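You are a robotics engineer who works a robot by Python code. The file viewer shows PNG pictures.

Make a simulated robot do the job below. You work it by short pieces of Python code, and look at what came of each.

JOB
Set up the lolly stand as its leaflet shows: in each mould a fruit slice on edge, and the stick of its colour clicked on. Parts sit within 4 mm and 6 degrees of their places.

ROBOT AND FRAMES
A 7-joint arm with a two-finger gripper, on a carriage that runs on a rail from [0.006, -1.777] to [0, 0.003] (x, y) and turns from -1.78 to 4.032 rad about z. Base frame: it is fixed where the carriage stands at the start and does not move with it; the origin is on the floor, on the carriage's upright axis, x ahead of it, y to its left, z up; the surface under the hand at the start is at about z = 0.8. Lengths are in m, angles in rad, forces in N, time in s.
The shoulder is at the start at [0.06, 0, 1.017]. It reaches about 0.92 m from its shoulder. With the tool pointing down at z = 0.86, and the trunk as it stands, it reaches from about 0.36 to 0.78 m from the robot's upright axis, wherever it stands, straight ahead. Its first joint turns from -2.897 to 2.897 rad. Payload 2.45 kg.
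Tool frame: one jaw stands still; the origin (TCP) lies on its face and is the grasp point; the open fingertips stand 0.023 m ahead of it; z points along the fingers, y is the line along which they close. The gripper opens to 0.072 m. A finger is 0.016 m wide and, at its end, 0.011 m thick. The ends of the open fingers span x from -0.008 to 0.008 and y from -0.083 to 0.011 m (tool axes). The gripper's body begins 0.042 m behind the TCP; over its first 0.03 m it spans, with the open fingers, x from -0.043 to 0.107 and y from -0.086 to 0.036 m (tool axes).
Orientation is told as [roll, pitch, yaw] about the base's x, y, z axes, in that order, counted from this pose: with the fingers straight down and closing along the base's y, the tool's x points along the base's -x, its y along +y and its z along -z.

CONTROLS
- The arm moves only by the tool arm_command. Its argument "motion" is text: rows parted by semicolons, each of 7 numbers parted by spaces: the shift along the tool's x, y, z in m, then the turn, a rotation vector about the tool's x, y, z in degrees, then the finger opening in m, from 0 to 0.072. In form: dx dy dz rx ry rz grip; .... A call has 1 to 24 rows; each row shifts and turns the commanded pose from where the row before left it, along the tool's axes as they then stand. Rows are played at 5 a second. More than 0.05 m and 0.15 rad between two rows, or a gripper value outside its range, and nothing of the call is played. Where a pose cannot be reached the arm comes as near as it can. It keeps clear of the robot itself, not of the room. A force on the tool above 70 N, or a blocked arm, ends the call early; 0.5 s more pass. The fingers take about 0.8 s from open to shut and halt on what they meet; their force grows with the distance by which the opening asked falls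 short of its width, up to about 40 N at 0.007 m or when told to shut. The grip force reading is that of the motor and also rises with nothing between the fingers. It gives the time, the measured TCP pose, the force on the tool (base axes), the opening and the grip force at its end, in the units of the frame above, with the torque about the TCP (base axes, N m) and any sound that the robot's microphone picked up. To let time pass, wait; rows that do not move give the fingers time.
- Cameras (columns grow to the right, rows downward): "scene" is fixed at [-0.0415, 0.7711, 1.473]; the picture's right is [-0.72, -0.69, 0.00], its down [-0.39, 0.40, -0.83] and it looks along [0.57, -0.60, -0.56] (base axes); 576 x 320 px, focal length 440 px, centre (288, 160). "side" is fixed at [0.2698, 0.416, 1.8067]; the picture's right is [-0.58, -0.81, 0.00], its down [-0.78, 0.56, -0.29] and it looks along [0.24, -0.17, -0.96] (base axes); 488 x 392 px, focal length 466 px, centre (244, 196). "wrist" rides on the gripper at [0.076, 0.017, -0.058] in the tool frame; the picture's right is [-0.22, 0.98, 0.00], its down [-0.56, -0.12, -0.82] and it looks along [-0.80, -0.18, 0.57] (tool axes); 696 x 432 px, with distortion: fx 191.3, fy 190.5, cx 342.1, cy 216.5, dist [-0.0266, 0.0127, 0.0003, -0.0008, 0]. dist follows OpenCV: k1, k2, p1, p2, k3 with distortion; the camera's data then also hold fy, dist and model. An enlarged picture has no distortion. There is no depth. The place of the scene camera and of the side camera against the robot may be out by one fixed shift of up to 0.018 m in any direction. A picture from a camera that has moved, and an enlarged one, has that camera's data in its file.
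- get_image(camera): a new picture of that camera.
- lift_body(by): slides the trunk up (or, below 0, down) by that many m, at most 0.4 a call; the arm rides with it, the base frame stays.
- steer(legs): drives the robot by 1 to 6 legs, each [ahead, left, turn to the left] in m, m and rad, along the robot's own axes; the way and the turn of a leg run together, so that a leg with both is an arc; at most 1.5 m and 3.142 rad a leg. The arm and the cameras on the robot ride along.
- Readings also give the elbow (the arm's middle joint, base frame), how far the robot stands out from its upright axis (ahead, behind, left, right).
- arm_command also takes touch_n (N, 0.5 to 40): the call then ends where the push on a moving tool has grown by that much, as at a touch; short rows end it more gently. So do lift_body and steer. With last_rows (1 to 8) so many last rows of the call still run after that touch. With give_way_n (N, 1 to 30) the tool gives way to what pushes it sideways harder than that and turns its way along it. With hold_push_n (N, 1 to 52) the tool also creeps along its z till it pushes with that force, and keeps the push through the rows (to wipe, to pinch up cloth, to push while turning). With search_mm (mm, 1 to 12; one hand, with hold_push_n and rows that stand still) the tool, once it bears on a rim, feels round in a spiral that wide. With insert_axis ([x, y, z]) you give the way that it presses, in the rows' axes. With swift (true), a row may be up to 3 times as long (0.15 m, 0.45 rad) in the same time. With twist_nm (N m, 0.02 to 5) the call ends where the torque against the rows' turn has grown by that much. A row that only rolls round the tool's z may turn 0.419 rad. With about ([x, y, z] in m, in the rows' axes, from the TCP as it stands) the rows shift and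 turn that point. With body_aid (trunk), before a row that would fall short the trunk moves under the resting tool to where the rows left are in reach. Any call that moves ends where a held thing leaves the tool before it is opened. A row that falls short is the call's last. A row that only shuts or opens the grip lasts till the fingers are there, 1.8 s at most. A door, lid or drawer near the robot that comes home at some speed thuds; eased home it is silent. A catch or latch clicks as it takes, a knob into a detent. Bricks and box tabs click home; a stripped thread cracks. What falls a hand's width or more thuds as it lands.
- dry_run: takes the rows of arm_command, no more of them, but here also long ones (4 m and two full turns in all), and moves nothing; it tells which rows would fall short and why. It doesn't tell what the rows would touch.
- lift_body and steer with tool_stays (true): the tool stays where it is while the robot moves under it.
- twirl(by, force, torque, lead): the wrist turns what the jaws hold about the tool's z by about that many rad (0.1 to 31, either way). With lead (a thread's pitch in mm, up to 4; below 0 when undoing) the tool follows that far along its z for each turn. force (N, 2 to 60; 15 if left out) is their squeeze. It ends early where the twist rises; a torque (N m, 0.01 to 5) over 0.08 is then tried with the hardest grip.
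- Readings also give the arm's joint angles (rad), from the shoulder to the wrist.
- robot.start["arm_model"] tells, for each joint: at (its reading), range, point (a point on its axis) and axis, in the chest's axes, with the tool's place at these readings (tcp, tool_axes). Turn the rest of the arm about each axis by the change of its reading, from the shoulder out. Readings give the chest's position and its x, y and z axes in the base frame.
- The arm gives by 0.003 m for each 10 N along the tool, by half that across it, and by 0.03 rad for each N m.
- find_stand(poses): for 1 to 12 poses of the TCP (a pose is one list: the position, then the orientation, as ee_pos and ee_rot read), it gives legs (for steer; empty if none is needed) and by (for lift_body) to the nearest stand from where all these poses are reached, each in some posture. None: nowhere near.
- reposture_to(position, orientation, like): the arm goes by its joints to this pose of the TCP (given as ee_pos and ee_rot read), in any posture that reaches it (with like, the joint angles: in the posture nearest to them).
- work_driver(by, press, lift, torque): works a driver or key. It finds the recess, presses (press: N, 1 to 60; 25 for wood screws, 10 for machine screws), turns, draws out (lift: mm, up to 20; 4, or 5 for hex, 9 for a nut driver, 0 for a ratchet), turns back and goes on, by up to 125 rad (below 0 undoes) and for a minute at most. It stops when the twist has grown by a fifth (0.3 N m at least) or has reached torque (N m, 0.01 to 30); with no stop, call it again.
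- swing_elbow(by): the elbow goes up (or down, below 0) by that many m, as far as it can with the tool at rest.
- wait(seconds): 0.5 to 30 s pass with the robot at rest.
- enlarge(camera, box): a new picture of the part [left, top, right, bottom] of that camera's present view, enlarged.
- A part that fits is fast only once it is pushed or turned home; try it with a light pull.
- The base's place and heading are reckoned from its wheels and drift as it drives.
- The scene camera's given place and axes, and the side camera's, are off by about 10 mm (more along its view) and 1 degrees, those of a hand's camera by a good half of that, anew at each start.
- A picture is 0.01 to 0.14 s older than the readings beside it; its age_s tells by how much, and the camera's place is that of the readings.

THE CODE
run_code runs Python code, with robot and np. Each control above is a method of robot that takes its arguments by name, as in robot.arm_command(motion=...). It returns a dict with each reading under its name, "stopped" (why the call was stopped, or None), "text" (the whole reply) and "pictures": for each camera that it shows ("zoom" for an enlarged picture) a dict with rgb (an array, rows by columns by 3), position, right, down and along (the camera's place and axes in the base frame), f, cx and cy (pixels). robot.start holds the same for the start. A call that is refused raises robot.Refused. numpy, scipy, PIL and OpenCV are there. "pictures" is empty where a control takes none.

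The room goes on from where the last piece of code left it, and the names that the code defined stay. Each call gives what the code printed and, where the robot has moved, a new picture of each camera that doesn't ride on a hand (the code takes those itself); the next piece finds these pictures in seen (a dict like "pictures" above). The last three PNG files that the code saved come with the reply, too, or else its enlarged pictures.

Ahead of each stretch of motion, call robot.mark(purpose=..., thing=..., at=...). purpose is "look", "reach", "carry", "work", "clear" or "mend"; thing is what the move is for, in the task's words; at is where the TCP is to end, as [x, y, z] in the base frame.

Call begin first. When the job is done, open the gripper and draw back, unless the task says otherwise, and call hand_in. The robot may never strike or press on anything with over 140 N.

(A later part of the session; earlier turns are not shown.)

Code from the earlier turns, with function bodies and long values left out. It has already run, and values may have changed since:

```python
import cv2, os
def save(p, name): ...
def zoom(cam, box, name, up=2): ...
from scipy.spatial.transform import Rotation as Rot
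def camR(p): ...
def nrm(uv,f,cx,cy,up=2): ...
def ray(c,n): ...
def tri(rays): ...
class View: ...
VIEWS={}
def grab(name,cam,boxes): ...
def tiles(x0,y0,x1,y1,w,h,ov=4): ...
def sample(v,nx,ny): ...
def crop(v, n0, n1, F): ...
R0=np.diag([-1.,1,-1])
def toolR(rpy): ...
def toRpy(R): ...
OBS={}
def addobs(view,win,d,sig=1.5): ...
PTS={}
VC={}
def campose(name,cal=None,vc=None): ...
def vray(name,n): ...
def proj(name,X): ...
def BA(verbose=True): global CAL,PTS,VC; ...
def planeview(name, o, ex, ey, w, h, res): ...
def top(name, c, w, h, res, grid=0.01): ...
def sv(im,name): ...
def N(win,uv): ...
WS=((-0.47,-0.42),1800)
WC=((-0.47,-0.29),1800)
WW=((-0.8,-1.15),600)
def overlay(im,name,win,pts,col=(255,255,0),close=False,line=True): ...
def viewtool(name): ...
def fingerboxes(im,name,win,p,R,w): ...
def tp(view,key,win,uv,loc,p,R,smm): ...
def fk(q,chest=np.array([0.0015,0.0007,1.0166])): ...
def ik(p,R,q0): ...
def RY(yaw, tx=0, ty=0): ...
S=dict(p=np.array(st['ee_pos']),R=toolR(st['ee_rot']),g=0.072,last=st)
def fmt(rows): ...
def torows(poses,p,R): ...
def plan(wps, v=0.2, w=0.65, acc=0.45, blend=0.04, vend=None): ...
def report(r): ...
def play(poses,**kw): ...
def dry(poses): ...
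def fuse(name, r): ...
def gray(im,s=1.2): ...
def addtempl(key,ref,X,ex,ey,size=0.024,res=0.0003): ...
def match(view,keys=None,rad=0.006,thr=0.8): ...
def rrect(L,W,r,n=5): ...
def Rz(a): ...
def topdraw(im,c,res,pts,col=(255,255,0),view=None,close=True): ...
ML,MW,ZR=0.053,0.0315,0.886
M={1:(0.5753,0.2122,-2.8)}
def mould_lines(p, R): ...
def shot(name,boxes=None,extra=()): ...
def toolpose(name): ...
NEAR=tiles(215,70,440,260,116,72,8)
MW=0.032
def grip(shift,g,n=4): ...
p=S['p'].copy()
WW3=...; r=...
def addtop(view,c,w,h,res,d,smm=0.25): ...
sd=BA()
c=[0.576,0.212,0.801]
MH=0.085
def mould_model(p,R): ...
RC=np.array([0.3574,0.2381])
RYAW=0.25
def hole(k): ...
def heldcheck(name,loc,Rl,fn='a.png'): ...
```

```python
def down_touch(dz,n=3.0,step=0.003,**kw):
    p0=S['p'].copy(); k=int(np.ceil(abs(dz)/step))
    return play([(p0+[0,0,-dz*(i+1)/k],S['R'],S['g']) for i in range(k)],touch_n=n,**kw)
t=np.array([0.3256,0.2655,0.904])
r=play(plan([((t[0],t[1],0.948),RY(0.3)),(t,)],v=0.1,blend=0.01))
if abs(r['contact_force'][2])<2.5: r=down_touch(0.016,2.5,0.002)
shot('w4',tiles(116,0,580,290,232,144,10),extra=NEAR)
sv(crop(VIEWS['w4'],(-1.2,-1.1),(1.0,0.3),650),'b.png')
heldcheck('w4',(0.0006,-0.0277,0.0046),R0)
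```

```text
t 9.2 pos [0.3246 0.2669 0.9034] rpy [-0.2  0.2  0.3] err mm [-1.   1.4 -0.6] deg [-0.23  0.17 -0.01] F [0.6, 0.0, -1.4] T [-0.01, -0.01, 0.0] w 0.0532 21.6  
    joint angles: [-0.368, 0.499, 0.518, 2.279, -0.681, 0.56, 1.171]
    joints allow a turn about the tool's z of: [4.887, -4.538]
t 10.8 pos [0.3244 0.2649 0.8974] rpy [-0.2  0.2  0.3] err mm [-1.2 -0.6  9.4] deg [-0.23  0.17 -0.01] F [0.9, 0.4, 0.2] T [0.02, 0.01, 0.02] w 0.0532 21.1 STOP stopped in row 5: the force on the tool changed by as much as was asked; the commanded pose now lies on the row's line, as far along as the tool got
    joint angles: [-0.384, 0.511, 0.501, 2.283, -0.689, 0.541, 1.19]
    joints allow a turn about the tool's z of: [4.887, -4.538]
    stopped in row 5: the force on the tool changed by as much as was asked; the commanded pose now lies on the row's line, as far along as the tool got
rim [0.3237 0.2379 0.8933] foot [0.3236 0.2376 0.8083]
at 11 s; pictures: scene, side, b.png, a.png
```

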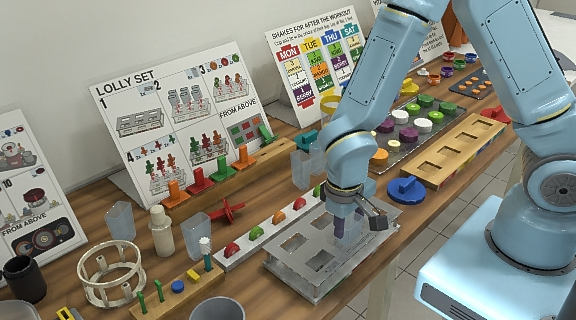

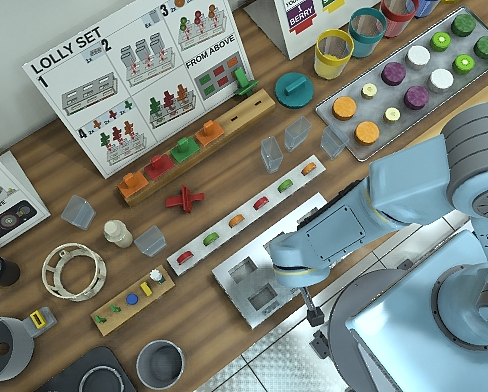

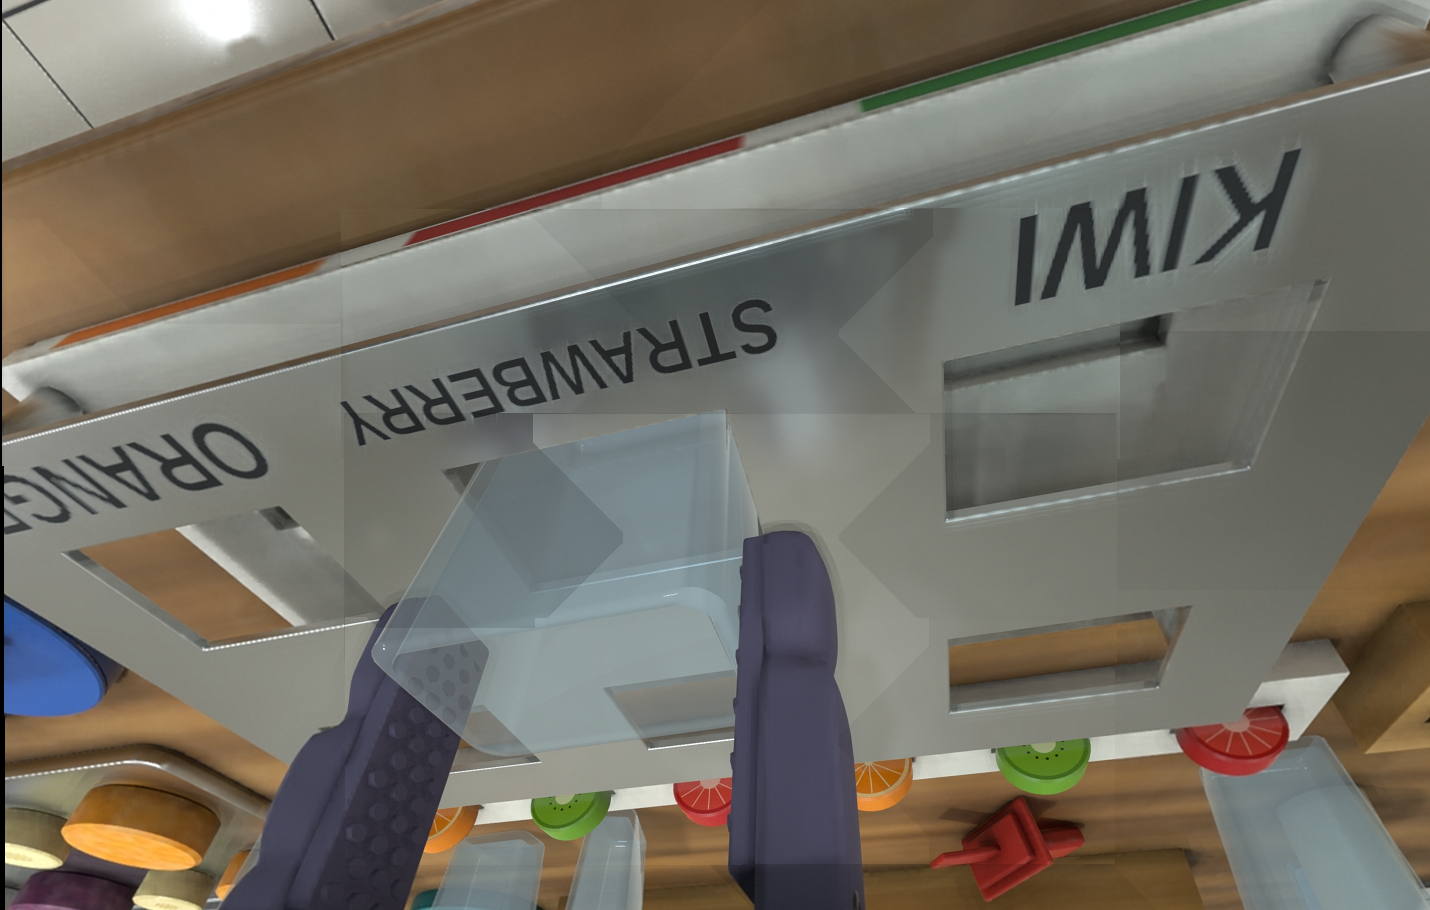

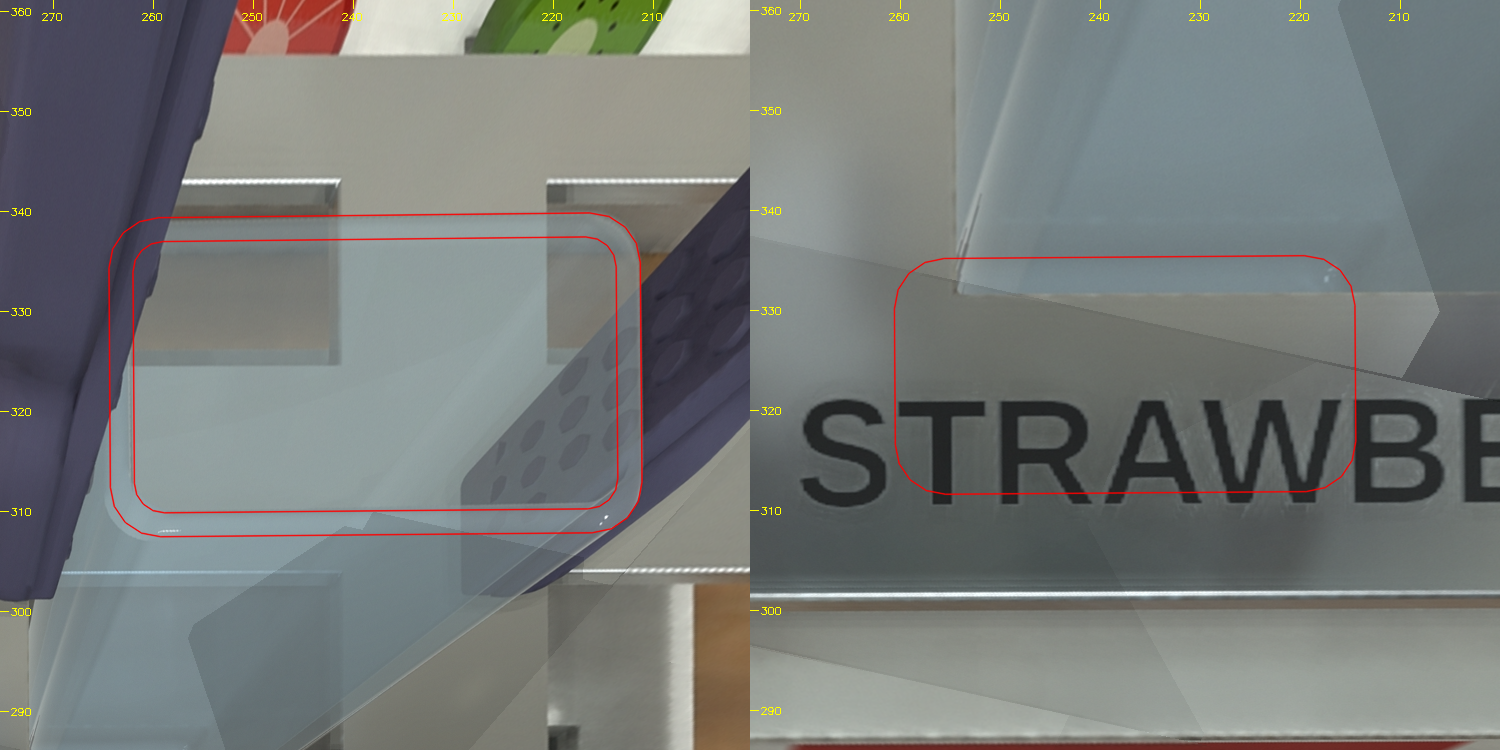

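```python
W4=((-1.2,-1.1),650)
addobs('w4',W4,dict(Kn0=(1250,469),Kn1=(946,522),Kn2=(944,362),Kn3=(1330,279),Kf0=(1160,688),Kf1=(949,713),Kf2=(948,638),Kf3=(1193,605)))
sd=BA(False); print(toolpose('w4')[0],VC['w4'])
for z,fn in [(0.8125,'a.png'),(0.8075,'b.png')]:
    c=[0.33,0.335,z]
    sv(np.vstack([np.hstack([top(n,c,0.07,0.05,0.0001) for n in ns]) for ns in (['side0','scene0'],['w3','w4'])]),fn)
grab('sc4','scene',[[280,225,376,279]])
sv(crop(VIEWS['sc4'],(-0.02,0.147),(0.2,0.27),5000),'c.png')
```

```text
[0.3243 0.2658 0.8979] [ 0.0002  0.0002  0.0001 -0.     -0.     -0.    ]
at 11 s; pictures: a.png, b.png, c.png
```

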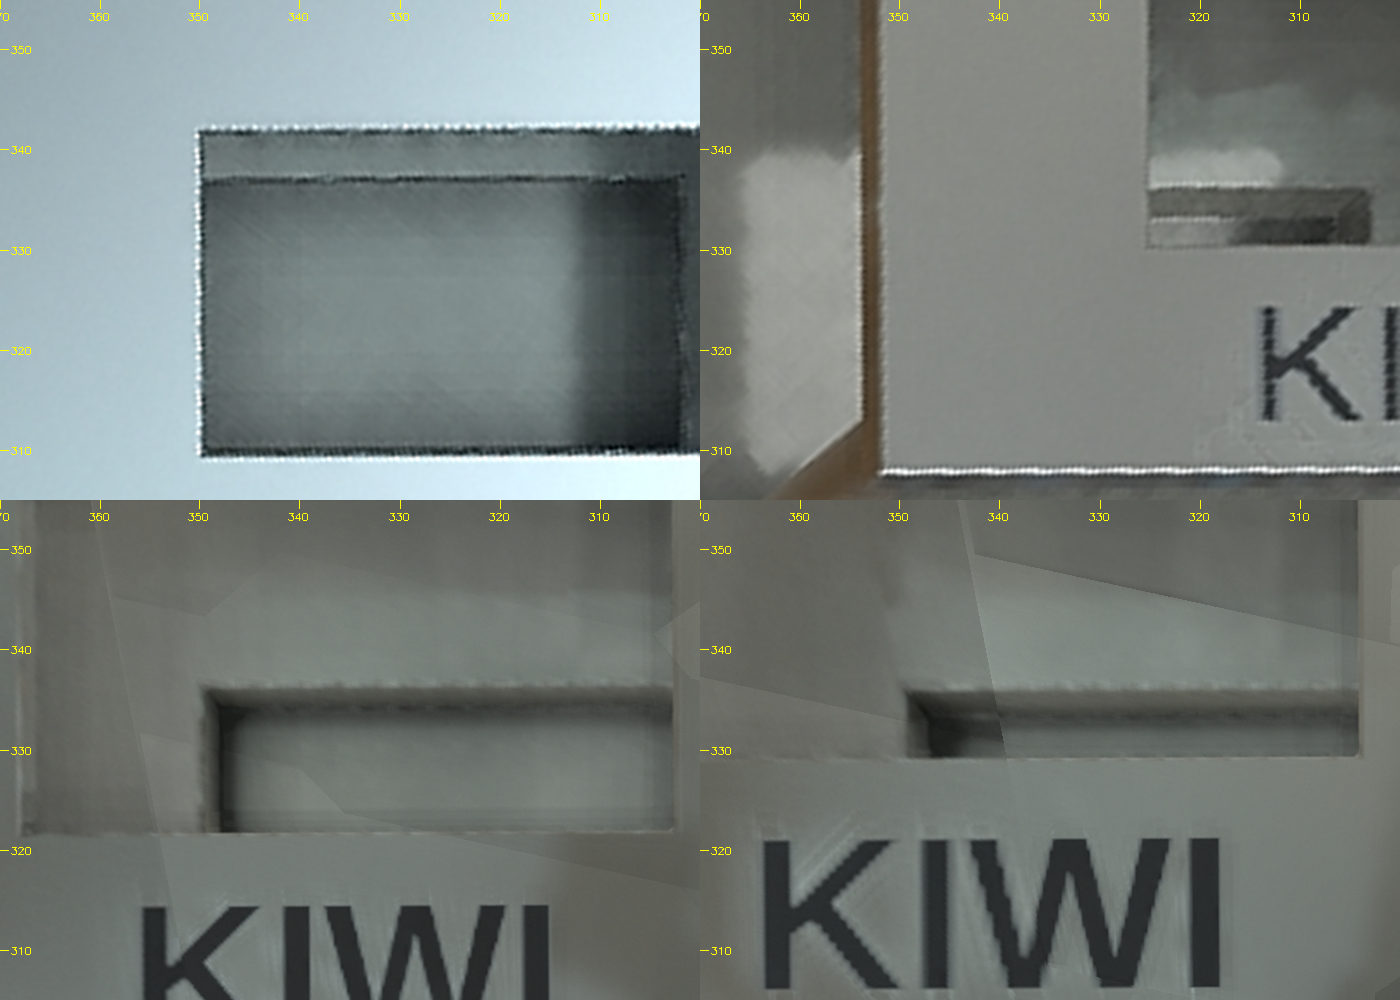

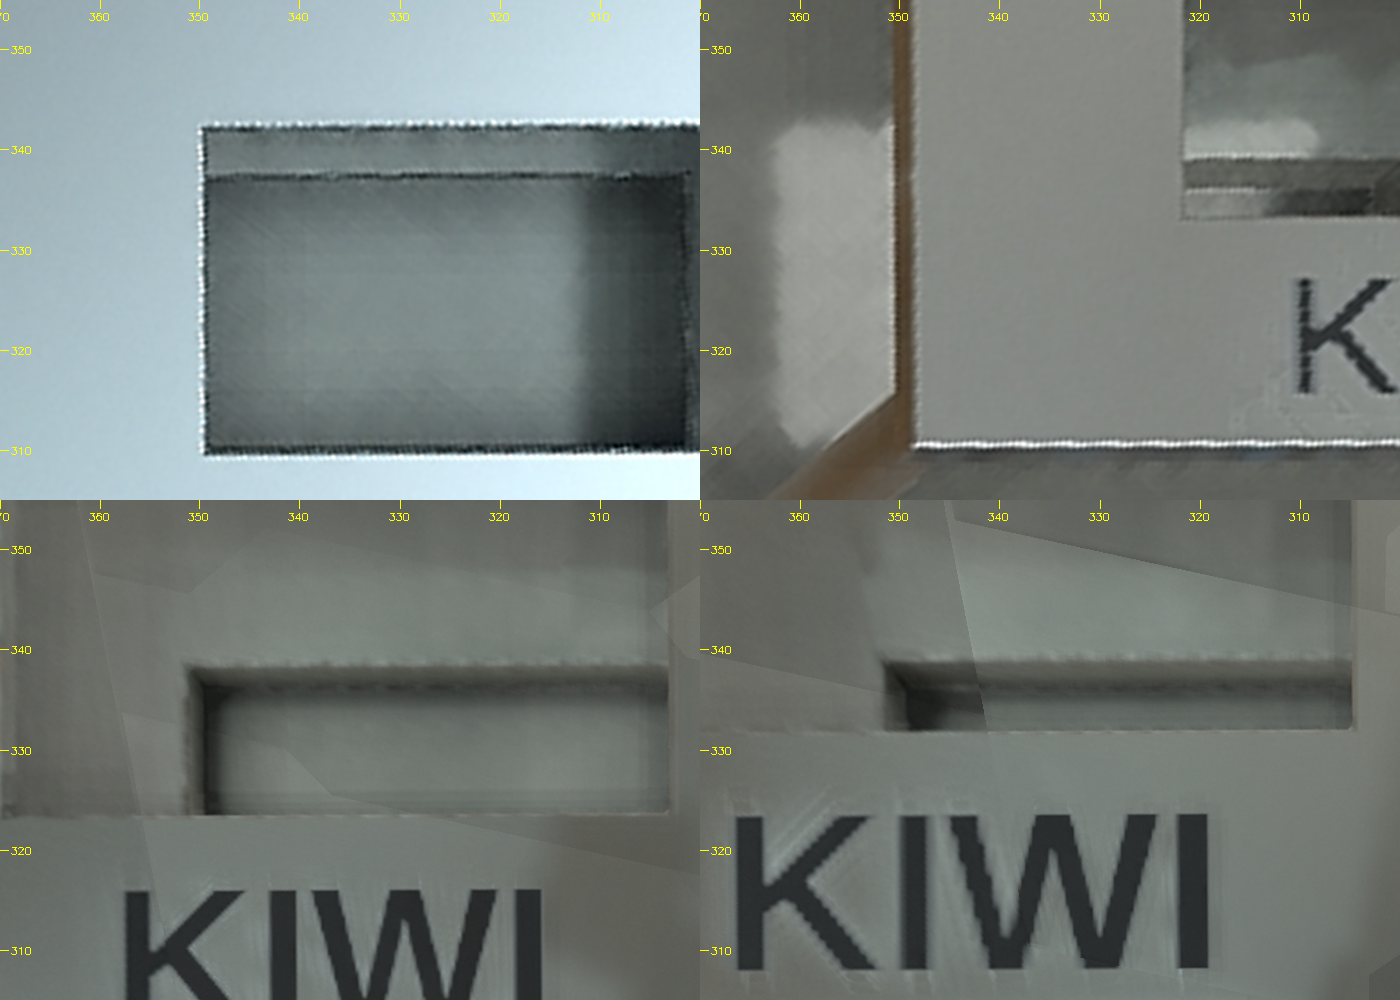

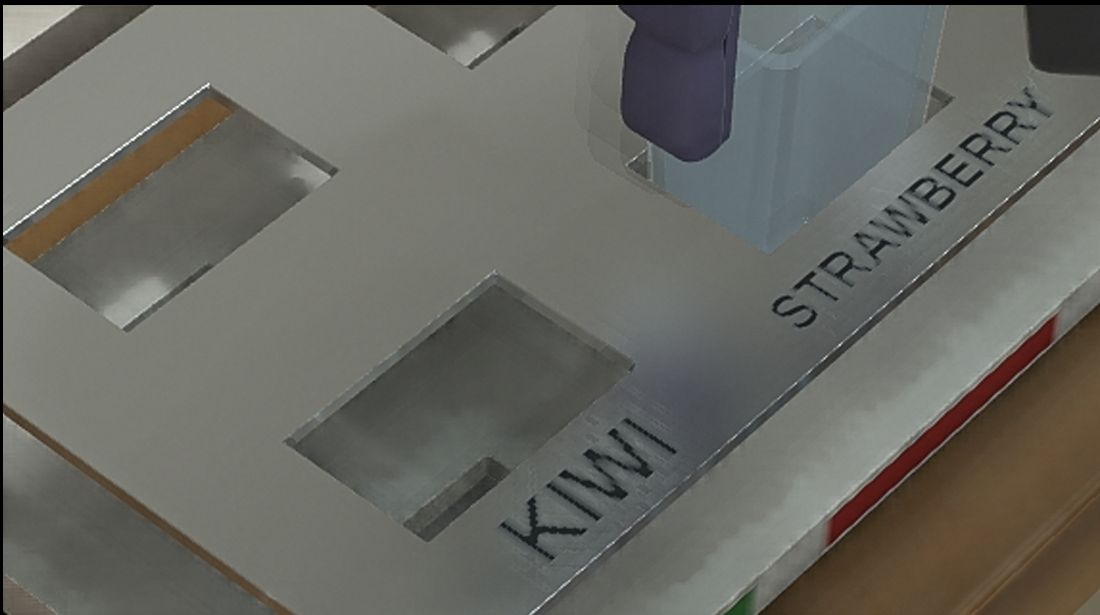

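```python
from scipy.optimize import minimize
from scipy.ndimage import map_coordinates, gaussian_filter
grab('side4','side',tiles(255,105,355,185,82,66))
def fitrim(views,x,y,a,z=None,freez=False,rng=0.004,L=None,W=None,show=None):
    z=ZR if z is None else z; c=np.array([x,y,z]); res=0.0002; G=[]
    for n in views:
        im=planeview(n,c,[0,-1,0],[-1,0,0],0.09,0.09,res).astype(np.float32)
        g=np.stack([np.log(im[...,2]+8)-np.log(im[...,0]+8),np.log(im.mean(2)+8)*0.7],-1)
        gu=np.stack([gaussian_filter(g[...,i],1.3,order=(0,1)) for i in range(2)]); gv=np.stack([gaussian_filter(g[...,i],1.3,order=(1,0)) for i in range(2)])
        G.append((campose(n)[0],gu,gv))
    P=[];Nn=[]
    for (l,w) in [(ML,MW),(ML-0.0048,MW-0.0048)]:
        for s in (1,-1):
            for t in np.linspace(-1,1,24): P.append((s*w/2,t*(ML/2-0.006),0)); Nn.append((1,0,0))
            for t in np.linspace(-1,1,14): P.append((t*(MW/2-0.006),s*l/2,0)); Nn.append((0,1,0))
    P=np.array(P);Nn=np.array(Nn,float)
    def score(q):
        R=Rz(a+q[2]); X=P@R.T+c+[q[0]/1000,q[1]/1000,q[3]/1000 if freez else 0]; nn=Nn@R.T; s=0
        for o,gu,gv in G:
            Y=o+(X-o)*((c[2]-o[2])/(X[:,2]-o[2]))[:,None]; u=225-(Y[:,1]-c[1])/res-.5; v=225-(Y[:,0]-c[0])/res-.5
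            e=sum((map_coordinates(gu[i],[v,u],order=1)*nn[:,1]+map_coordinates(gv[i],[v,u],order=1)*nn[:,0])**2 for i in range(2))
            s+=np.minimum(np.sqrt(e),0.03).mean()
        return -s
    g=np.arange(-rng*1000,rng*1000+.1,0.7)
    best=sorted((score([i,j,k,0]),i,j,k) for i in g for j in g for k in (-3,-1.5,0,1.5,3))[:3]
    r=min((minimize(score,[b[1],b[2],b[3],0],method='Nelder-Mead',options=dict(initial_simplex=np.r_[b[1:],0]+np.vstack([np.zeros(4),np.eye(4)*0.5]),xatol=0.02,fatol=1e-7)) for b in best),key=lambda r:r.fun)
    q=r.x; out=(x+q[0]/1000,y+q[1]/1000,a+q[2],z+(q[3]/1000 if freez else 0))
    ims=[]
    for n in views:
        cc=np.array([out[0],out[1],out[3]]); im=top(n,cc,0.07,0.07,0.0002,0.02)
        for l in mould_lines(cc,Rz(out[2])):
            for k in range(4): topdraw(im,cc,0.0002,l[5*k:5*k+5],(255,0,0),close=False)
        ims.append(im)
    return out,np.hstack(ims)
ims=[]
for k,(x,y,a),vs in [(2,(0.554,0.128,75),['w0','scene0','side0','w1']),(3,(0.561,0.052,3),['w0','scene0','side4','w1']),(4,(0.499,-0.003,90),['w0','scene0','side4','side0']),(5,(0.545,0.443,3),['w0','scene0','side0','w3']),(6,(0.686,0.533,29),['w0','scene0','side0','w1'])]:
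    o,im=fitrim(vs[:3],x,y,a,freez=True); M[k]=o[:3]; print(k,np.round(o,4)); ims.append(im)
sv(np.vstack(ims[:3]),'a.png'); sv(np.vstack(ims[3:]),'b.png')
```

```text
2 [ 0.5547  0.1286 76.0136  0.886 ]
3 [0.5612 0.0529 3.2671 0.886 ]
4 [ 0.4996 -0.0018 90.722   0.887 ]
5 [0.5451 0.4427 3.2974 0.8857]
6 [ 0.6875  0.5318 30.5419  0.8861]
at 11 s; pictures: a.png, b.png
```

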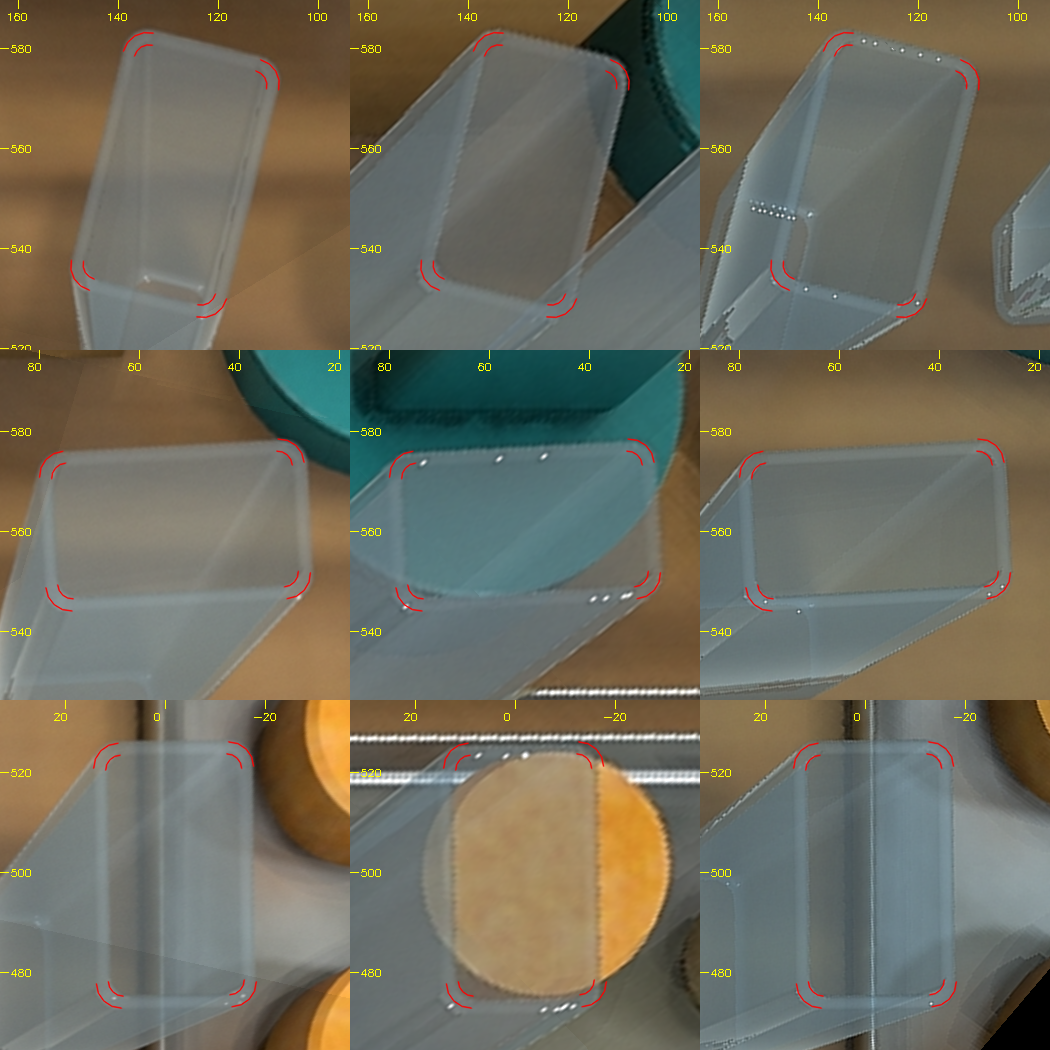

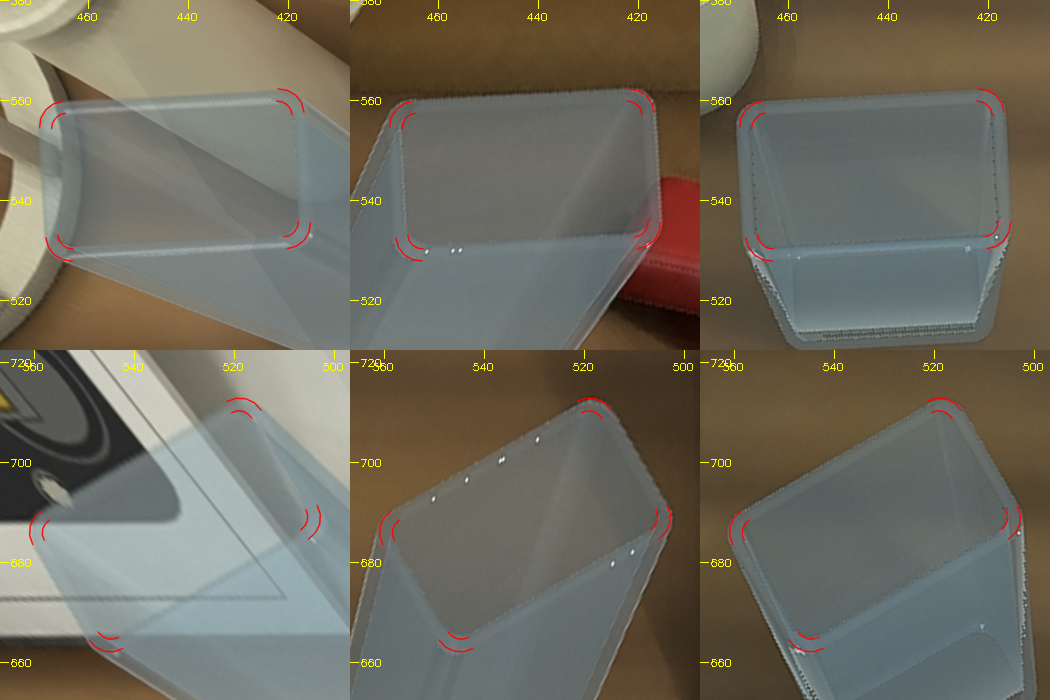

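```python
def t2(a,b): 
    x,e=tri([vray('side0',N(WS,a)),vray('scene0',N(WC,b))]); return x,np.round(e,4)
print('bottle top',t2((331,873),(310,725)))
print('brush top',t2((503,1059),(504,853)))
print('ring top centre',t2((176,1046),(120,945)))
print('orange handle top',t2((402,676),(372,613)))
print('green lean top',t2((820,264),(734,383)))
print('teal lid handle',t2((1040,317),(934,415)))
print('blue lid handle',t2((1384,733),(1336,611)))
print('yellow cup rim',tri([vray('scene0',N(WC,(1036,281))),vray('w0',N(WW,(192,610)))]))
p,R=viewtool('w0')
W1=((0.04,-0.37),5000); W2=((0.1,-0.3),4000)
for nm,a,b in [('cam top near corner',(790,445),(565,905)),('cam corner',(882,445),(690,880)),('cam low',(805,628),(560,1018)),('cam',(680,487),(500,835)),('cam',(897,585),(680,990)),('body corner',(400,620),(262,684))]:
    x,e=tri([vray('scene0',N(W1,a)),vray('side0',N(W2,b))]); print(nm,R.T@(x-p),np.round(e,4))
```

```text
bottle top (array([0.6026, 0.4886, 0.9095]), array([0.0002, 0.0002]))
brush top (array([0.4757, 0.4706, 0.8992]), array([0.0003, 0.0003]))
ring top centre (array([0.5889, 0.6044, 0.8604]), array([0.001, 0.001]))
orange handle top (array([0.6811, 0.4045, 0.8901]), array([0.0011, 0.0011]))
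green lean top (array([0.7705, 0.0631, 0.8579]), array([0.0001, 0.0001]))
teal lid handle (array([ 0.6754, -0.0346,  0.8297]), array([0.0014, 0.0014]))
blue lid handle (array([ 0.3506, -0.0251,  0.8318]), array([0.0013, 0.0013]))
yellow cup rim (array([ 0.6408, -0.1054,  0.9165]), [np.float64(0.0047141227096533156), np.float64(0.0047141227096533)])
cam top near corner [ 0.0882  0.0269 -0.0878] [0.0021 0.0021]
cam corner [ 0.0945  0.0085 -0.085 ] [0.0003 0.0003]
cam low [ 0.0972  0.0295 -0.0628] [0.0009 0.0009]
cam [ 0.0696  0.0237 -0.0766] [0.0001 0.0001]
cam [ 0.1043  0.014  -0.0673] [0.0006 0.0006]
body corner [ 0.0181  0.0233 -0.0429] [0.0002 0.0002]
at 11 s; pictures: none, as the robot has not moved
```

```python
S['p']=np.array([0.3256,0.2655,0.8977]); S['R']=RY(0.3)
def play(poses,**kw):
    for i in range(0,len(poses),24):
        ch=poses[i:i+24]; a=S['p'].copy(); Ra=S['R']
        r=robot.arm_command(motion=fmt(torows(ch,S['p'],S['R'])),**kw)
        S['p'],S['R'],S['g']=ch[-1]
        if r['stopped']:
            m=np.array(r['ee_pos']); best=None
            for q,B,g in ch:
                d=q-a; u=np.clip((m-a)@d/max(d@d,1e-12),0,1); e=np.linalg.norm(a+u*d-m)
                if best is None or e<best[0]: best=(e,a+u*d,Ra@Rot.from_rotvec(u*Rot.from_matrix(Ra.T@B).as_rotvec()).as_matrix(),g)
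                a=q; Ra=B
            _,S['p'],S['R'],S['g']=best
        report(r)
        if r['stopped']: break
    return r
def report(r):
    S['last']=r; p=np.array(r['ee_pos']); R=toolR(r['ee_rot'])
    print('t',r['time_s'],'pos',p,'rpy',np.degrees(r['ee_rot']).round(1),'err mm',((p-S['p'])*1000).round(1),'deg',np.degrees(Rot.from_matrix(R@S['R'].T).as_rotvec()).round(2),'F',r['contact_force'],'T',r['wrist_torque'],'w',r['width'],r['finger_force'],'q',np.round(r['joint angles'],2).tolist())
    known=('time_s','ee_pos','ee_rot','contact_force','wrist_torque','width','finger_force','elbow','trunk','robot x','stands','chest','joint')
    for l in r['text'].split('\n'):
        if not l.startswith(known): print('   ',l)
def release_rows(g,back=0.002):
    p0=S['p'].copy(); R=S['R']; d=R[:,1]*back
    out=[(p0,R,g),(p0+d*0.5,R,g)]
    return out,(p0+d*0.5,R,g)
def chain(first,wps,**kw):
    # rows 'first', then a planned path from their end
    keep=dict(S); S['p'],S['R'],S['g']=first[-1]
    out=first+plan(wps,**kw); S.update(keep); return out
PAD=0.001
def mould_grasp(k,yaw,half,gap):
    x,y,a=M[k]; R=RY(yaw); return np.array([x,y,ZR+0.005])+R[:,1]*(half+PAD+gap),R
robot.mark(purpose='clear',thing='mould',at=[0.3256,0.268,0.935])
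rel,_=release_rows(0.063,0.003); p0=S['p'].copy()
gp,R=mould_grasp(3,M[3][2],ML/2,0.003)
path=chain(rel,[(p0+[0,0.003,0.045],),(gp+[0,0,0.05],R,0.065),(gp,)],blend=0.028)
for q in path: print(q[0],round(q[2],4))
k=6
play(path[:0]) if False else None
robot.mark(purpose='reach',thing='mould',at=gp.tolist())
r=play(path)
shot('w5',tiles(116,0,580,290,232,144,10),extra=tiles(215,130,440,266,116,72,8))
o,im=fitrim(['w5'],*M[3],rng=0.0021); print(o,M[3]); sv(im,'a.png')
grab('sc5','scene',[[300,190,396,244]]); grab('sd5','side',[[255,235,337,301]])
o,im=fitrim(['sc5','sd5'],*hole('Sn'),RYAW,z=0.8925,freez=True,rng=0.0021); print(o,hole('Sn')); sv(im,'b.png')
```

```text
[0.3256 0.2655 0.8977] 0.063
[0.3256 0.267  0.8977] 0.063
[0.3256 0.2673 0.9066] 0.063
[0.327 0.267 0.931] 0.063
[0.3482 0.2506 0.9425] 0.0632
[0.379  0.2262 0.9423] 0.0635
[0.4098 0.2019 0.9421] 0.0637
[0.4406 0.1775 0.9419] 0.064
[0.4714 0.1531 0.9416] 0.0642
[0.5022 0.1287 0.9414] 0.0645
[0.533  0.1044 0.9412] 0.0648
[0.5556 0.0865 0.9334] 0.065
[0.5595 0.0834 0.9122] 0.065
[0.5595 0.0834 0.8964] 0.065
[0.5595 0.0834 0.891 ] 0.065
t 14.4 pos [0.5577 0.0838 0.8905] rpy [-0.1  0.1  3.6] err mm [-1.8  0.4 -0.5] deg [-0.06  0.11  0.29] F [-0.7, 0.4, -0.5] T [-0.03, 0.0, 0.0] w 0.0648 0.1 q [0.18, 0.73, 0.49, 1.83, -0.72, 0.82, 0.32]
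(np.float64(0.5602156256566323), np.float64(0.05305953100834587), np.float64(3.2351018524614656), 0.886) (np.float64(0.5612469374400959), np.float64(0.052932862527950264), np.float64(3.2670833516618307))
(np.float64(0.32460152758808103), np.float64(0.23730592919717525), np.float64(0.5594849895967501), np.float64(0.8923502799553943)) [0.3244 0.238 ]
at 14 s; pictures: scene, side, a.png, b.png
```

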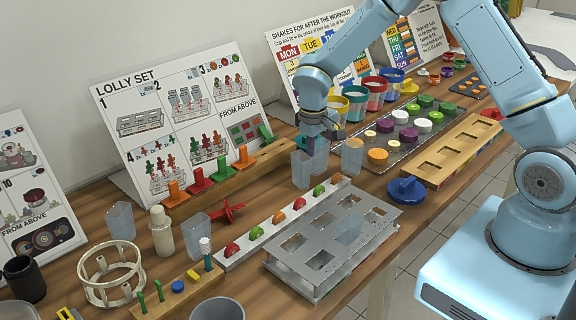

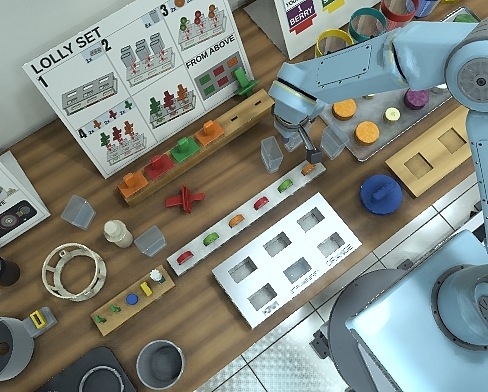

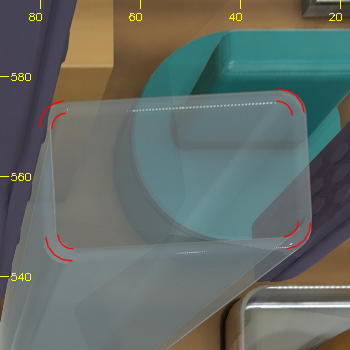

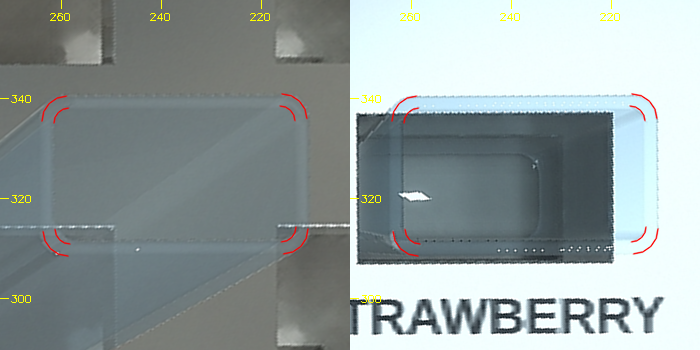

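```python
ZS=0.8922; ZRK=0.8516; HL,HW=0.0527,0.0308
def fitrack(view,cx,cy,rad=0.13):
    c=np.array([cx,cy,ZRK]); res=0.00025; n=int(round(2*rad/res))
    raw=planeview(view,c,[0,-1,0],[-1,0,0],2*rad,2*rad,res); im=np.log(raw.astype(np.float32).mean(2)+8)
    ok=cv2.erode((raw.sum(2)>0).astype(np.uint8),np.ones((9,9)))
    gu=np.abs(gaussian_filter(im,1.2,order=(0,1)))*ok; gv=np.abs(gaussian_filter(im,1.2,order=(1,0)))*ok
    o=campose(view)[0]; ex=[];ey=[]; R2=Rz(RYAW)[:2,:2]
    for k in ['Kf','Kn','Sf','Sn','Of','On']:
        h=hole(k)
        for s in (1,-1):
            # only edges that face away from the camera are clean silhouettes
            if (o[0]-(h[0]+s*HW/2))*s>0: ex+=[h+R2@np.array([s*HW/2,t]) for t in np.linspace(-.024,.024,30)]
            if (o[1]-(h[1]+s*HL/2))*s>0: ey+=[h+R2@np.array([t,s*HL/2]) for t in np.linspace(-.013,.013,18)]
    out=[]; ds=np.arange(-0.003,0.00301,0.0001)
    for E,G,ax in ((ex,gv,0),(ey,gu,1)):
        E=np.array(E); sc=[]
        for d in ds:
            Y=E.copy(); Y[:,ax]+=d; sc.append(np.minimum(map_coordinates(G,[n/2-(Y[:,0]-cx)/res-.5,n/2-(Y[:,1]-cy)/res-.5],order=1),0.06).mean())
        sc=np.array(sc); out.append((ds[sc.argmax()],sc.max()/np.median(sc)))
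    return np.array([out[0][0],out[1][0]]),(round(out[0][1],1),round(out[1][1],1))
for n in ['w3','w4']: print(n,fitrack(n,0.35,0.238))
def take_mould(k,view,half,g):
    o,im=fitrim([view],*M[k],rng=0.0021); p,R=toolpose(view)
    c=np.array([o[0],o[1],ZR]); loc=R.T@(c-p); Rl=R.T@Rz(o[2]); print('loc',loc)
    sh=np.array([loc[0],loc[1]+half+PAD,0]); r=grip(sh,g); return loc-sh
loc=take_mould(3,'w5',ML/2,0.049); print(loc)
def carry_mould(hk,Rt,loc,via=(),zc=0.985,lift=0.08):
    h=hole(hk); tgt=np.array([h[0],h[1],ZS])-Rt@loc
    robot.mark(purpose='carry',thing='mould',at=tgt.tolist())
    p=S['p'].copy()
    return play(plan([(p+[0,0,lift],)]+list(via)+[((tgt[0],tgt[1],zc),Rt),(tgt+[0,0,0.011],)],blend=0.03))
def seatcheck(name,hk,loc):
    shot(name,tiles(116,0,580,290,232,144,10),extra=tiles(215,130,440,266,116,72,8))
    p,R=toolpose(name); c=p+R@loc; h=hole(hk)
    o,im=fitrim([name],c[0],c[1],RYAW,z=c[2],rng=0.0021); d,q=fitrack(name,*h)
    corr=h+d-np.array(o[:2]); print('rim',np.round(o,4),'model',c,'rack shift',d,q,'correction mm',corr*1000)
    sv(np.hstack([im,cv2.resize(top(name,[h[0],h[1],ZRK],0.14,0.14,0.0002),(350,350),interpolation=cv2.INTER_AREA)]),'a.png'); return corr
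if S['last']['width']>0.051:
    r=carry_mould('On',RY(RYAW),loc,via=[((0.52,0.105,0.985),)],zc=0.975,lift=0.09)
    corr=seatcheck('w6','On',loc)
```

```text
w3 (array([-0.0006, -0.    ]), (np.float32(4.0), np.float32(6.1)))
w4 (array([-0.0006, -0.0004]), (np.float32(3.6), np.float32(7.5)))
loc [-0.0004 -0.0314  0.0054]
t 15.5 pos [0.5605 0.0786 0.8901] rpy [-0.1  0.1  3.6] err mm [ 0.4 -0.9 -0.9] deg [-0.06  0.11  0.29] F [0.5, -0.4, 0.5] T [-0.01, 0.04, -0.01] w 0.0528 20.7 q [0.18, 0.73, 0.49, 1.83, -0.72, 0.82, 0.32]
    mean force: [0.32, -0.23, 0.05]
[ 0.     -0.0275  0.0054]
t 18.8 pos [0.3237 0.1774 0.9086] rpy [-0.2 -0.1  0.4] err mm [-1.  -0.3 -0. ] deg [-0.17 -0.12  0.15] F [0.2, 0.2, -0.1] T [0.05, -0.04, 0.0] w 0.0528 20.8 q [-0.15, 0.4, 0.52, 2.46, -0.66, 0.45, 1.03]
rim [0.3234 0.1503 1.3206 0.9032] model [0.3237 0.1508 0.9032] rack shift [-0.0014  0.0001] (np.float32(4.3), np.float32(4.1)) correction mm [ 0.0159 -0.0262]
at 19 s; pictures: scene, side, a.png
```

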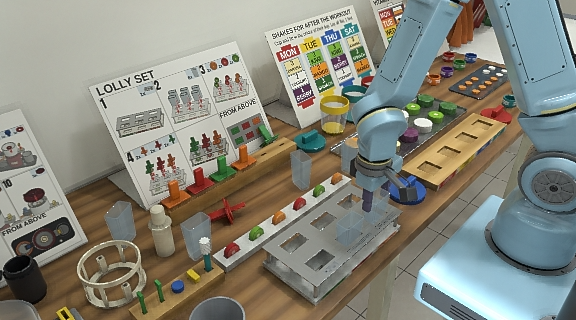

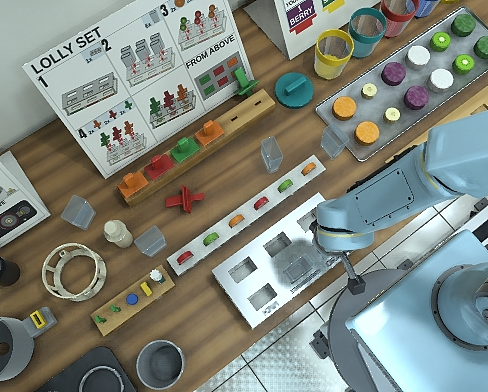

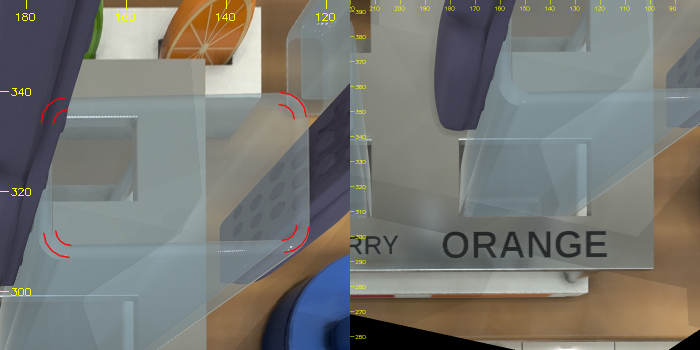

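```python
def seat(corr,loc):
    p0=S['p'].copy(); d=np.array([corr[0],corr[1],0]); 
    ps=[(p0+d*min(1,(i+1)/2)+[0,0,-z],S['R'],S['g']) for i,z in enumerate([0.002,0.005,0.008,0.010,0.012,0.014])]
    r=play(ps,touch_n=2.5)
    rim=np.array(r['ee_pos'])+S['R']@loc; print('rim z',rim[2]); return rim[2]<ZS+0.0022
def leave_to(wps,thing,g=0.063,back=0.003,up=0.045,blend=0.028,nxt='mould',**kw):
    p0=S['p'].copy(); R=S['R']; rel,_=release_rows(g,back); q=p0+R[:,1]*back+[0,0,up]
    robot.mark(purpose='clear',thing=thing,at=q.tolist())
    path=chain(rel,[(q,)]+list(wps),blend=blend,**kw)
    play(path[:1])
    robot.mark(purpose='reach',thing=nxt,at=path[-1][0].tolist())
    return play(path[1:])
ok=seat(corr,loc)
if ok:
    gp,R=mould_grasp(5,M[5][2],ML/2,0.003)
    r=leave_to([(gp+[0,0,0.052],R,0.064),(gp,)],'mould',up=0.05)
    shot('w7',tiles(116,0,580,290,232,144,10),extra=tiles(215,130,440,266,116,72,8))
    o,im=fitrim(['w7'],*M[5],rng=0.0021); print(o,M[5]); sv(im,'a.png')
    grab('sc7','scene',[[320,165,416,219]]); grab('sd7','side',[[290,205,372,271]])
    o,im=fitrim(['sc7','sd7'],*hole('On'),RYAW,z=0.8925,freez=True,rng=0.0021); print(o,hole('On')); sv(im,'b.png')
```

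```text
t 20.4 pos [0.3246 0.1782 0.8977] rpy [-0.2 -0.1  0.4] err mm [-0.1  0.6  0. ] deg [-0.17 -0.12  0.15] F [0.7, -0.8, 0.0] T [0.01, -0.02, 0.0] w 0.0528 20.9 q [-0.19, 0.43, 0.48, 2.46, -0.69, 0.41, 1.08]
    stopped in row 6: the force on the tool changed by as much as was asked; the commanded pose now lies on the row's line, as far along as the tool got
rim z 0.8922608053748319
t 21.0 pos [0.3245 0.1782 0.8977] rpy [-0.2 -0.1  0.4] err mm [-0.2  0.6  0. ] deg [-0.17 -0.12  0.15] F [0.4, 0.8, -0.1] T [0.0, 0.01, -0.01] w 0.0626 0.1 q [-0.19, 0.43, 0.48, 2.46, -0.69, 0.41, 1.08]
    mean force: [0.09, -0.25, 0.22]
t 24.7 pos [0.5419 0.4731 0.8917] rpy [-0.2 -0.1  3.6] err mm [-1.5 -0.   0.7] deg [-0.17 -0.07  0.25] F [0.1, -0.8, -0.3] T [0.0, 0.0, -0.02] w 0.0636 0.1 q [-0.59, 1.09, 0.46, 1.0, -0.83, 1.35, 0.56]
(np.float64(0.5448768781539961), np.float64(0.4422956590800326), np.float64(3.3549530772612366), 0.886) (np.float64(0.5451353544313845), np.float64(0.44266560918525133), np.float64(3.2974304517387485))
(np.float64(0.32417462759269217), np.float64(0.1499746252909554), np.float64(1.335841528946233), np.float64(0.8927437228967104)) [0.3248 0.1502]
at 25 s; pictures: scene, side, a.png, b.png
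```

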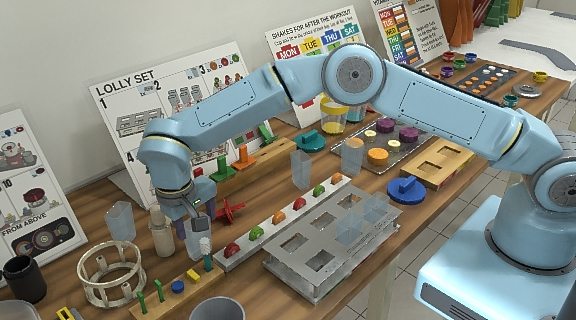

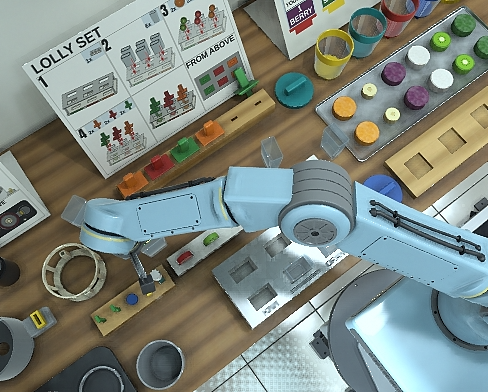

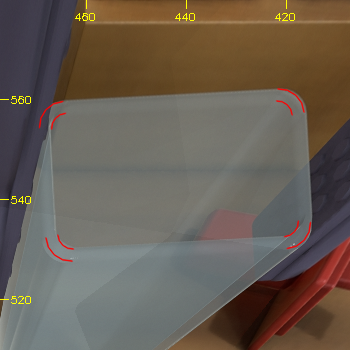

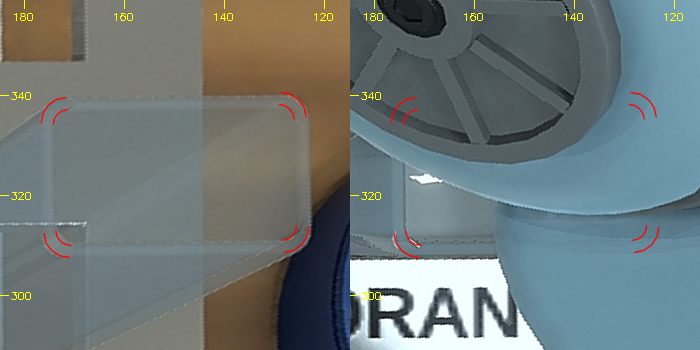

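```python
S['p']=S['p']+[-0.0008,0.0002,0]
loc=take_mould(5,'w7',ML/2,0.049); print(loc)
if S['last']['width']>0.051:
    r=carry_mould('Kn',RY(RYAW),loc,zc=0.975,lift=0.085)
    corr=seatcheck('w8','Kn',loc)
```

```text
loc [-0.0009 -0.0314  0.0063]
t 26.0 pos [0.5439 0.47   0.8905] rpy [-0.2 -0.1  3.6] err mm [ 0.2  0.6 -0.5] deg [-0.17 -0.07  0.25] F [0.5, 1.0, -0.2] T [0.02, -0.03, 0.01] w 0.0529 21.7 q [-0.58, 1.08, 0.46, 1.0, -0.82, 1.35, 0.56]
    mean force: [0.02, 0.06, -0.11]
[ 0.     -0.0275  0.0063]
t 28.9 pos [0.3249 0.3537 0.9097] rpy [-0.3  0.   0.2] err mm [1.  0.4 0.2] deg [-0.34 -0.   -0.08] F [-0.6, 0.3, -0.1] T [0.03, 0.03, -0.01] w 0.0529 21.7 q [-0.54, 0.59, 0.51, 2.06, -0.68, 0.72, 1.2]
rim [0.3248 0.3245 0.4937 0.9031] model [0.3239 0.3263 0.9031] rack shift [-0.0003 -0.    ] (np.float32(4.4), np.float32(3.4)) correction mm [-1.1159  1.2671]
at 29 s; pictures: scene, side, a.png
```

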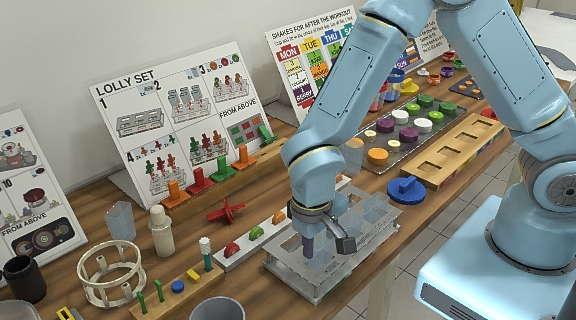

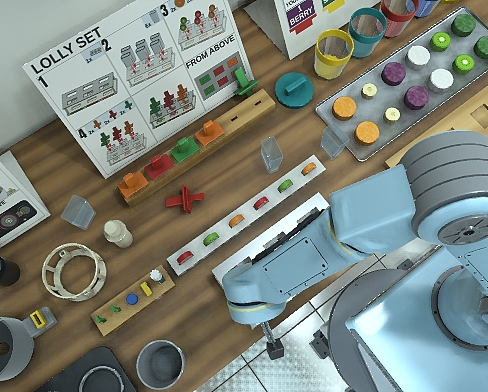

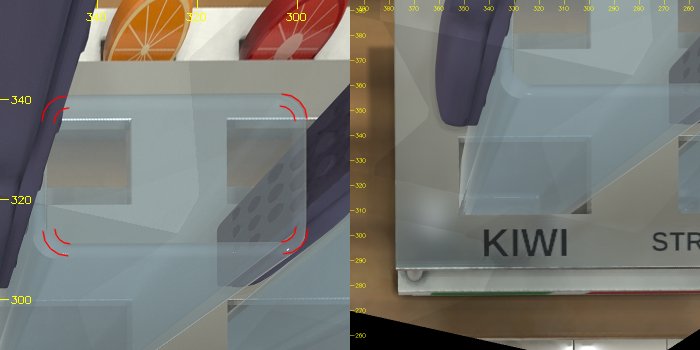

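```python
grab('sc8','scene',[[275,215,371,269]])
p,R=toolpose('w8'); c=p+R@loc
for vs in (['w8'],['w8','sc8']):
    o,im=fitrim(vs,c[0],c[1],RYAW,z=c[2]+0.001,freez=True,rng=0.0014); print(np.round(o,4),R.T@(np.array([o[0],o[1],o[3]])-p))
heldcheck('w8',(0.0,-0.0275,0.0050),R0)
```

```text
[0.3238 0.3262 0.4241 0.904 ] [ 0.0001 -0.0276  0.0054]
[0.325  0.325  0.5926 0.903 ] [-0.0011 -0.0288  0.0064]
rim [0.3239 0.3263 0.9044] foot [0.324  0.3259 0.8194]
at 29 s; pictures: a.png
```

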